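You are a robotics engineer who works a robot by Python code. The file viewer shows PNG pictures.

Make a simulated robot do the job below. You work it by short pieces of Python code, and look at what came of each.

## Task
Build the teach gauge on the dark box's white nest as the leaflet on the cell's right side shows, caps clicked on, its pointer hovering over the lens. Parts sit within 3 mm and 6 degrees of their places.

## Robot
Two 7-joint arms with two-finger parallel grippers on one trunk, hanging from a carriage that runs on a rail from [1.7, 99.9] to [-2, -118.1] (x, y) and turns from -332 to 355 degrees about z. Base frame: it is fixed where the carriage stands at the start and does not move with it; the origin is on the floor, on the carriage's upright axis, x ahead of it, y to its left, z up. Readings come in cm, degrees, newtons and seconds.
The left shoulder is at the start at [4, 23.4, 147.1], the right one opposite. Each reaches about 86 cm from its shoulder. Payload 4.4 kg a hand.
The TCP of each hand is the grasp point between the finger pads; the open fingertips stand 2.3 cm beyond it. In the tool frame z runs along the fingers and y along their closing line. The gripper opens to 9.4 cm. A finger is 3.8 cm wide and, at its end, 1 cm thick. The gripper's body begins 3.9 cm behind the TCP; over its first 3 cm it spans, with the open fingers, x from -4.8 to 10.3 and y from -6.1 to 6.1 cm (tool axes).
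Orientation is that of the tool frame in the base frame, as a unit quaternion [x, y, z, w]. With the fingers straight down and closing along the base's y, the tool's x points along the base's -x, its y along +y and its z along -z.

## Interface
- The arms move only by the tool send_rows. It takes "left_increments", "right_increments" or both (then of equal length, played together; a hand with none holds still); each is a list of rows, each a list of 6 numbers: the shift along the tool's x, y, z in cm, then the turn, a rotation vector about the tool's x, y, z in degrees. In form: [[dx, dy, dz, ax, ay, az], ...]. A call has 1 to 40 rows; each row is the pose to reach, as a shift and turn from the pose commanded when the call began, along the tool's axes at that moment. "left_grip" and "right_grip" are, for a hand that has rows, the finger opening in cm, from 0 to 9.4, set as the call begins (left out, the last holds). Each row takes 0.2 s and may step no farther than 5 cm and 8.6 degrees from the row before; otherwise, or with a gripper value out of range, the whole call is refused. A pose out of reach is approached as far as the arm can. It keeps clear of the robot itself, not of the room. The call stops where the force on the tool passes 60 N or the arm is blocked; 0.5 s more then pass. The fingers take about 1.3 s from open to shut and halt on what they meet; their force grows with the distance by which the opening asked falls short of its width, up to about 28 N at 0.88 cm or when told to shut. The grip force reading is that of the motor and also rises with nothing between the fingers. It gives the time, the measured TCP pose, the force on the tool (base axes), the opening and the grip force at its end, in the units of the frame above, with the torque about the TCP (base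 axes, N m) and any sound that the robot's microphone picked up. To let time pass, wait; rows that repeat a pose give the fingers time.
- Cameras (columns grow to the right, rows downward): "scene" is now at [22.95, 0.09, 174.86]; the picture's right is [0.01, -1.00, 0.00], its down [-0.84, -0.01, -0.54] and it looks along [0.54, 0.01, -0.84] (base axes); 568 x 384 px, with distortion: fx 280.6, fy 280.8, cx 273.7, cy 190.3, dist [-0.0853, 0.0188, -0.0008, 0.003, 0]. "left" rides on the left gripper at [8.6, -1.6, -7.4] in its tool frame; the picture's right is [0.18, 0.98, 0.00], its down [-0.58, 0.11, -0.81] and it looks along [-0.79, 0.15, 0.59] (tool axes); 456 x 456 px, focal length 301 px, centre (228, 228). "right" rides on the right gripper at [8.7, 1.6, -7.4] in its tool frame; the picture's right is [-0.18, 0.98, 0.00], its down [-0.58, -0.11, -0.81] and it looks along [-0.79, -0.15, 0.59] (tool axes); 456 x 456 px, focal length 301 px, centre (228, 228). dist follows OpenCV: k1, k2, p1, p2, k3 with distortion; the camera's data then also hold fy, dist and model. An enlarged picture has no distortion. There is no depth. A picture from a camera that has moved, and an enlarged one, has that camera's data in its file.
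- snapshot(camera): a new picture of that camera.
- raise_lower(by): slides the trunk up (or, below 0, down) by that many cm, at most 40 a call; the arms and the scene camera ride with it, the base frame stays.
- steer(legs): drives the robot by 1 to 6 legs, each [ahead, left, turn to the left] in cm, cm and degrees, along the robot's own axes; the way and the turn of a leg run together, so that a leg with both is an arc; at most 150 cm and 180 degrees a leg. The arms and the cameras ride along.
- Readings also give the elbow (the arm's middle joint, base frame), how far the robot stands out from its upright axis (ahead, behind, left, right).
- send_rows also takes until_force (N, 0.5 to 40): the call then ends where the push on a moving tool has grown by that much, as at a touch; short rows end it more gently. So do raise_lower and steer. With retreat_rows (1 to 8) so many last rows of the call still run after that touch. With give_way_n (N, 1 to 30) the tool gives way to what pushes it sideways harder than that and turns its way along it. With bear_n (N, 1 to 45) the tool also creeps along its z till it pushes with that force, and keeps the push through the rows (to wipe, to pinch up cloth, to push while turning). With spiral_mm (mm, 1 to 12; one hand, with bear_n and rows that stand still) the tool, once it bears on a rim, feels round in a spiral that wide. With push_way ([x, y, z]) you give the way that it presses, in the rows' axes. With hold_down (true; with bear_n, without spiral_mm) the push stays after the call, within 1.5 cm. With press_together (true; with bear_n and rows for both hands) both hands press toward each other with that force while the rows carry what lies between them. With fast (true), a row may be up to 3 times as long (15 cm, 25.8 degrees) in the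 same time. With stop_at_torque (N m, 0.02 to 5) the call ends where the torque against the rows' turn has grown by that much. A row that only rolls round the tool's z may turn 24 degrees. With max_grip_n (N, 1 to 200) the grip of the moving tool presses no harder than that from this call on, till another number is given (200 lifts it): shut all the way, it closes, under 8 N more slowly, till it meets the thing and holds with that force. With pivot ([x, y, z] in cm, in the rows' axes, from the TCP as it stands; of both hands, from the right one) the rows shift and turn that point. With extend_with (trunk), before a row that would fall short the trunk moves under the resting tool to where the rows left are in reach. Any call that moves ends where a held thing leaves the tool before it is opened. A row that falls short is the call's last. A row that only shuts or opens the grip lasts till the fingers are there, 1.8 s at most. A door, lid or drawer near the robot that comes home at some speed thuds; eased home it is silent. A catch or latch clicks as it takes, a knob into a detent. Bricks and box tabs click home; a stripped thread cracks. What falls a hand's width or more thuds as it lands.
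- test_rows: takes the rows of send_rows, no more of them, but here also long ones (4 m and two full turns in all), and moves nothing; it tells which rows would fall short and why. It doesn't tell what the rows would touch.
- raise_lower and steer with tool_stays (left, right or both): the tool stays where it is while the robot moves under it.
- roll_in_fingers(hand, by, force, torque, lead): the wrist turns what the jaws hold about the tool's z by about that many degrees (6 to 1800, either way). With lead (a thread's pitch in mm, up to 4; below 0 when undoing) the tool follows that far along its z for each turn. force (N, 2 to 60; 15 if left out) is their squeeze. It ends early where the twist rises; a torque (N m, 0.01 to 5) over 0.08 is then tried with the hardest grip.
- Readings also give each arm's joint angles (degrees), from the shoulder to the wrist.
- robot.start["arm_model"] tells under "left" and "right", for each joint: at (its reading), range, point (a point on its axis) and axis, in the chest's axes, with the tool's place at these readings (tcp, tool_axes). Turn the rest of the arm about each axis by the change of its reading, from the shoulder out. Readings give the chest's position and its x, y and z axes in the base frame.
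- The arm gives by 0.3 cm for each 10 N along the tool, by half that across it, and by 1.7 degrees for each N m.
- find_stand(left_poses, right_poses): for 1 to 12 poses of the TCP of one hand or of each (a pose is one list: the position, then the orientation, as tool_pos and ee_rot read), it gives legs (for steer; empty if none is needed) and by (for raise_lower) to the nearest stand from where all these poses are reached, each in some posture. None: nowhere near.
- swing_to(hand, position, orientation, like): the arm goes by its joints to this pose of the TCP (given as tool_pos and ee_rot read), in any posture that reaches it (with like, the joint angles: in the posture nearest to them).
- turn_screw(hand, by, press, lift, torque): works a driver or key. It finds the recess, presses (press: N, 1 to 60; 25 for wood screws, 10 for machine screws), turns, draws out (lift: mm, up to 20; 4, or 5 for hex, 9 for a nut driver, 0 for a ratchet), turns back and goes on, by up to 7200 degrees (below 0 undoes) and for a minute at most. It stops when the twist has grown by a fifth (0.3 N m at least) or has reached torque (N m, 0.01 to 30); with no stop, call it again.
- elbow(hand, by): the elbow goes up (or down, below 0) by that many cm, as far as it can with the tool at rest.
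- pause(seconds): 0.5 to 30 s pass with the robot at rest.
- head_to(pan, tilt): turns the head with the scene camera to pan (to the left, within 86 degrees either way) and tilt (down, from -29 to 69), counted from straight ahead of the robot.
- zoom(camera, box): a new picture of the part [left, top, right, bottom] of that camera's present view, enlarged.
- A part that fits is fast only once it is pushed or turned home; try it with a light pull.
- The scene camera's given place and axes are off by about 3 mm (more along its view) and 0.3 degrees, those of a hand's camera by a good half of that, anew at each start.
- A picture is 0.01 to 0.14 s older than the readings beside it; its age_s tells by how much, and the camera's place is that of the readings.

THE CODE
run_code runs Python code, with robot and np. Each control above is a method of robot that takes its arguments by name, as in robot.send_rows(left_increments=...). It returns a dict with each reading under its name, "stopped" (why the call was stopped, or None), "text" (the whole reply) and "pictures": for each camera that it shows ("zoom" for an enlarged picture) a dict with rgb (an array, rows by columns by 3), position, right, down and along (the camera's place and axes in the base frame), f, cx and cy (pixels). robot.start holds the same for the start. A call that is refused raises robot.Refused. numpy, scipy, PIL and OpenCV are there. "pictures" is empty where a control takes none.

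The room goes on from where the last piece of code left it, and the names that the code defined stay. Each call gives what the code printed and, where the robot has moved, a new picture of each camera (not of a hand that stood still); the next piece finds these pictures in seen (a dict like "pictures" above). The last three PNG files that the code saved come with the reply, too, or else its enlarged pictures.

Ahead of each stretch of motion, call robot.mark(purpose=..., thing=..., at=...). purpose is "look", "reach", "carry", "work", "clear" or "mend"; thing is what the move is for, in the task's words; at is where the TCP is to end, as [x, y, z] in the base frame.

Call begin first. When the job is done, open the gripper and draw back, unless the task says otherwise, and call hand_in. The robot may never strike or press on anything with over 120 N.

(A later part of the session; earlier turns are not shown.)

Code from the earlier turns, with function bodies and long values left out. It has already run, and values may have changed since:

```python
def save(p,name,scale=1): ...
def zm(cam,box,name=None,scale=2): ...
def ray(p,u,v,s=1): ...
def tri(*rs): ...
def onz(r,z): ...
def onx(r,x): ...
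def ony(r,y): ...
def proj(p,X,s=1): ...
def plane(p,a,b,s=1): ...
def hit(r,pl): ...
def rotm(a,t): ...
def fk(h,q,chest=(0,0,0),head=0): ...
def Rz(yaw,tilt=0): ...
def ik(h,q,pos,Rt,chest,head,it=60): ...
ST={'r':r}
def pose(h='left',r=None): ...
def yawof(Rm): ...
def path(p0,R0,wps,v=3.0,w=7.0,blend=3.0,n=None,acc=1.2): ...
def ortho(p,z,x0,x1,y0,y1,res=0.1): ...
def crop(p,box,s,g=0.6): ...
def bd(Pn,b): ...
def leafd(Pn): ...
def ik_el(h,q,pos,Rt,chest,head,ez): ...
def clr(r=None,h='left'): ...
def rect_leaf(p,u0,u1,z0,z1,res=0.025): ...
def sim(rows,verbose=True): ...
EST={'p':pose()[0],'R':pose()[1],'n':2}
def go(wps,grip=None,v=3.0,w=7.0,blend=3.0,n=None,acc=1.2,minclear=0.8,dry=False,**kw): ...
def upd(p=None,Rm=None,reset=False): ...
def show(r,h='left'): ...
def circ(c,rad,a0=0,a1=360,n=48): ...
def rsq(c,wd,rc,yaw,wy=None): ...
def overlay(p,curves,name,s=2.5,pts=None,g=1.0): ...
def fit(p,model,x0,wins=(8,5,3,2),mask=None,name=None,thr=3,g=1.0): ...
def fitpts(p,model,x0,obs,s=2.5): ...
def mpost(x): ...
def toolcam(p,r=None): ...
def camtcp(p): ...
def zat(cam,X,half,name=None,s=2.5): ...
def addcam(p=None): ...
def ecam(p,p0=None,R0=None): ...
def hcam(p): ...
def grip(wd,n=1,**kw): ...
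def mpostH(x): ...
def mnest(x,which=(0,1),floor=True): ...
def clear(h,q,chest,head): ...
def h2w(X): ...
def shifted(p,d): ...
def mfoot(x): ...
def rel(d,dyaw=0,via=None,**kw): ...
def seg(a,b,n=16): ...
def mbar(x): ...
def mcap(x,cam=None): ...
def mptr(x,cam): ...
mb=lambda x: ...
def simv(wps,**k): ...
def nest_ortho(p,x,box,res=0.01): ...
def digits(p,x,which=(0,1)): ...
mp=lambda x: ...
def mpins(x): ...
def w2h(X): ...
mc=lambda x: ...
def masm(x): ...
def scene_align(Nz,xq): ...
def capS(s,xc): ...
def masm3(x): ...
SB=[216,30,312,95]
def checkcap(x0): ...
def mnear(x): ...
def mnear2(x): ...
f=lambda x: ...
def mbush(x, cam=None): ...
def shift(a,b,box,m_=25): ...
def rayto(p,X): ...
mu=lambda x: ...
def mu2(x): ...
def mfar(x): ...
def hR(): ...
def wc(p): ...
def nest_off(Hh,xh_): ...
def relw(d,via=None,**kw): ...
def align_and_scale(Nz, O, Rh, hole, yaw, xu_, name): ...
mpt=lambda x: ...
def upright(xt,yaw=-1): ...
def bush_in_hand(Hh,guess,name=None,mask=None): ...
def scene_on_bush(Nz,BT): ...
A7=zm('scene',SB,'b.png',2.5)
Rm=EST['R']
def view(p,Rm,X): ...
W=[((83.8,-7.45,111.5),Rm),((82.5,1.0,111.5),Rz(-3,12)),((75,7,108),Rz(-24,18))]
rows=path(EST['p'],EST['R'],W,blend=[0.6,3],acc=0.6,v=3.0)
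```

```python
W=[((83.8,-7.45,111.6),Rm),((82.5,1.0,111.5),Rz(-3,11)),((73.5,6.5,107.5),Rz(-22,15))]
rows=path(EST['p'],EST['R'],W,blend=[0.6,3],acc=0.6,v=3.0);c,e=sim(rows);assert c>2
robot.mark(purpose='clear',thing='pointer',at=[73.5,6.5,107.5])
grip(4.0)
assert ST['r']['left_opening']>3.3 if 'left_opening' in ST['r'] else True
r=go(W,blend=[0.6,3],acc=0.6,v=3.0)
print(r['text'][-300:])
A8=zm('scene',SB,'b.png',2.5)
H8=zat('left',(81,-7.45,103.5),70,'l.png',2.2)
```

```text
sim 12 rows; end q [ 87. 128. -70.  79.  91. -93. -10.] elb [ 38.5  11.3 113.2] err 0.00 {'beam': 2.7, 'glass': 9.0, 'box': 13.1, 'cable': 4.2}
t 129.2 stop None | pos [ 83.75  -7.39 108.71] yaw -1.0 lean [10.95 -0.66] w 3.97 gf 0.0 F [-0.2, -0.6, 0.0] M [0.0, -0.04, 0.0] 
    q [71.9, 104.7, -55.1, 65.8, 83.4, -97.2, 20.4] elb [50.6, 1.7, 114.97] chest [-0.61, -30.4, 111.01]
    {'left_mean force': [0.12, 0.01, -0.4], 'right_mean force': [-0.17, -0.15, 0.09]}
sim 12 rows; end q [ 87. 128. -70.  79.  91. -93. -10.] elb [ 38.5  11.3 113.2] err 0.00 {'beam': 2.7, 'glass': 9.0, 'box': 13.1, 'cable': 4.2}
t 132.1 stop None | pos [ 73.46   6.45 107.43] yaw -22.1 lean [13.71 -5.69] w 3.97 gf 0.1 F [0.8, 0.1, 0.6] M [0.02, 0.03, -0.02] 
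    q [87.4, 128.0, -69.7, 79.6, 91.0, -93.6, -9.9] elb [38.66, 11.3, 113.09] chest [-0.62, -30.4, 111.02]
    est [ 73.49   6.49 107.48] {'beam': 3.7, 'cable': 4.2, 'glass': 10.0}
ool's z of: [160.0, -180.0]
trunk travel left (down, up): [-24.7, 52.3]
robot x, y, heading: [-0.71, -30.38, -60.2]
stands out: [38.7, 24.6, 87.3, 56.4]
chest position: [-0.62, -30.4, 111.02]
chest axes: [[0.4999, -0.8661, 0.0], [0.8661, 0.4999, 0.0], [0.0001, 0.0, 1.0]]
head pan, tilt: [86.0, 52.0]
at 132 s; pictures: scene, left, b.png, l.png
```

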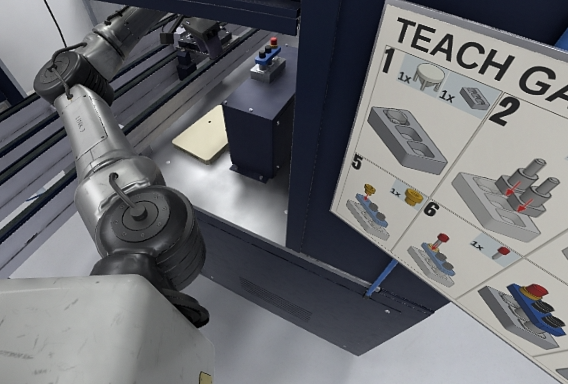

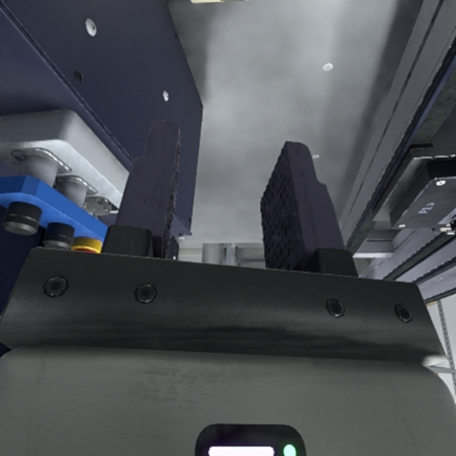

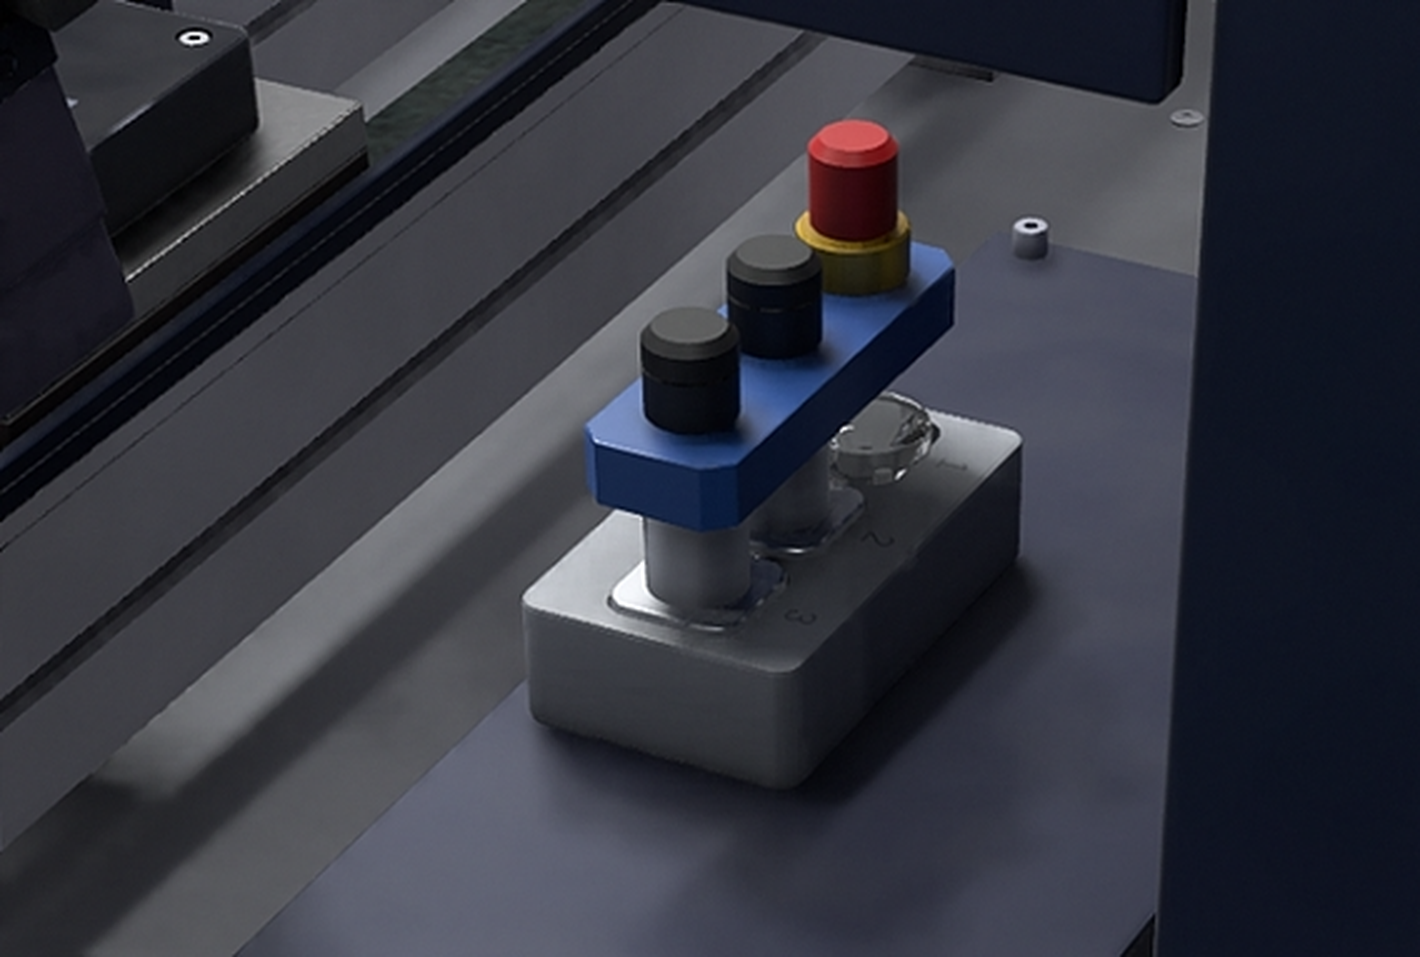

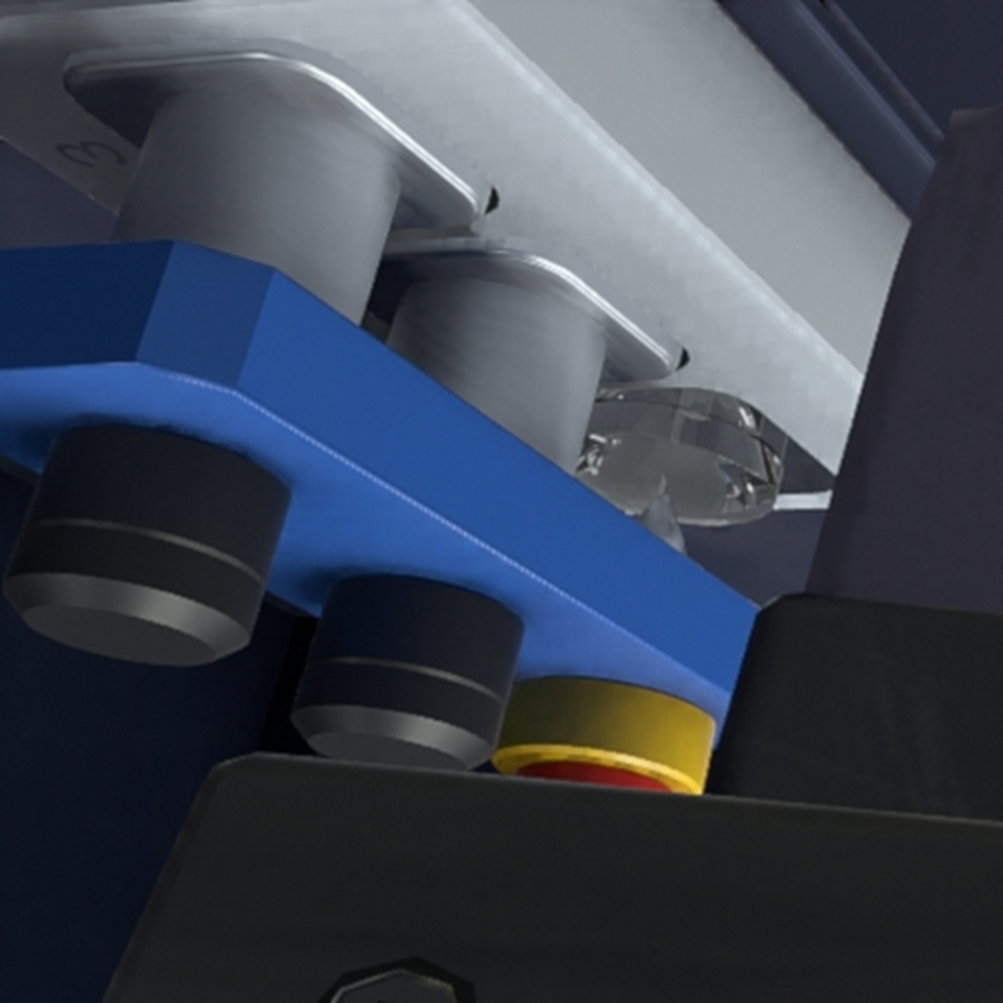

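```python
zm('scene',[330,0,568,384],'a.png',2)
p=zat('left',(83.8,-7.45,102.3),38,None)
from PIL import Image
Image.fromarray(p['rgb'][::-1,::-1].astype('uint8')).resize((1000,1000),Image.BICUBIC).save('l.png')
print(shift(A7,A8,(402,84,422,104)),shift(A7,A8,(203,228,225,256)))
```

```text
(array([0.  , 0.25]), np.float32(0.99199796)) (array([0.  , 0.25]), np.float32(0.9964599))
at 132 s; pictures: a.png, l.png
```

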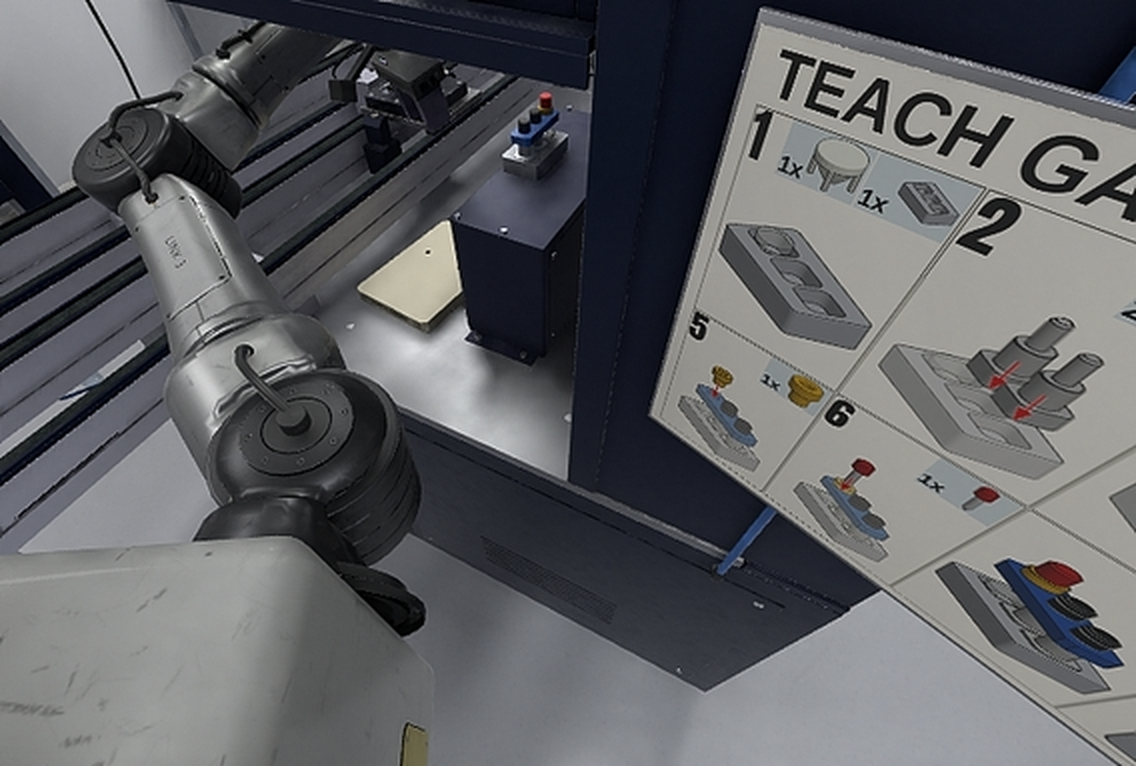

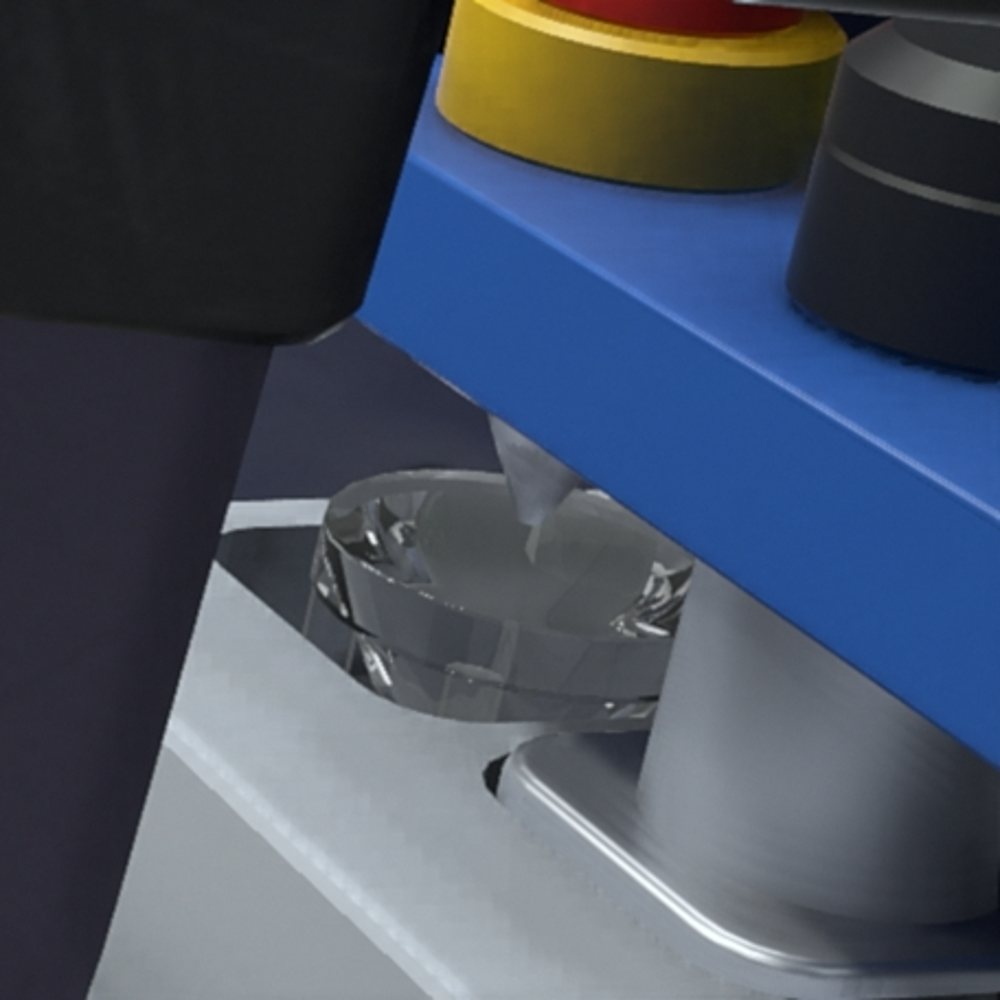

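Request:
hand_in()

```text
Handed in.
```

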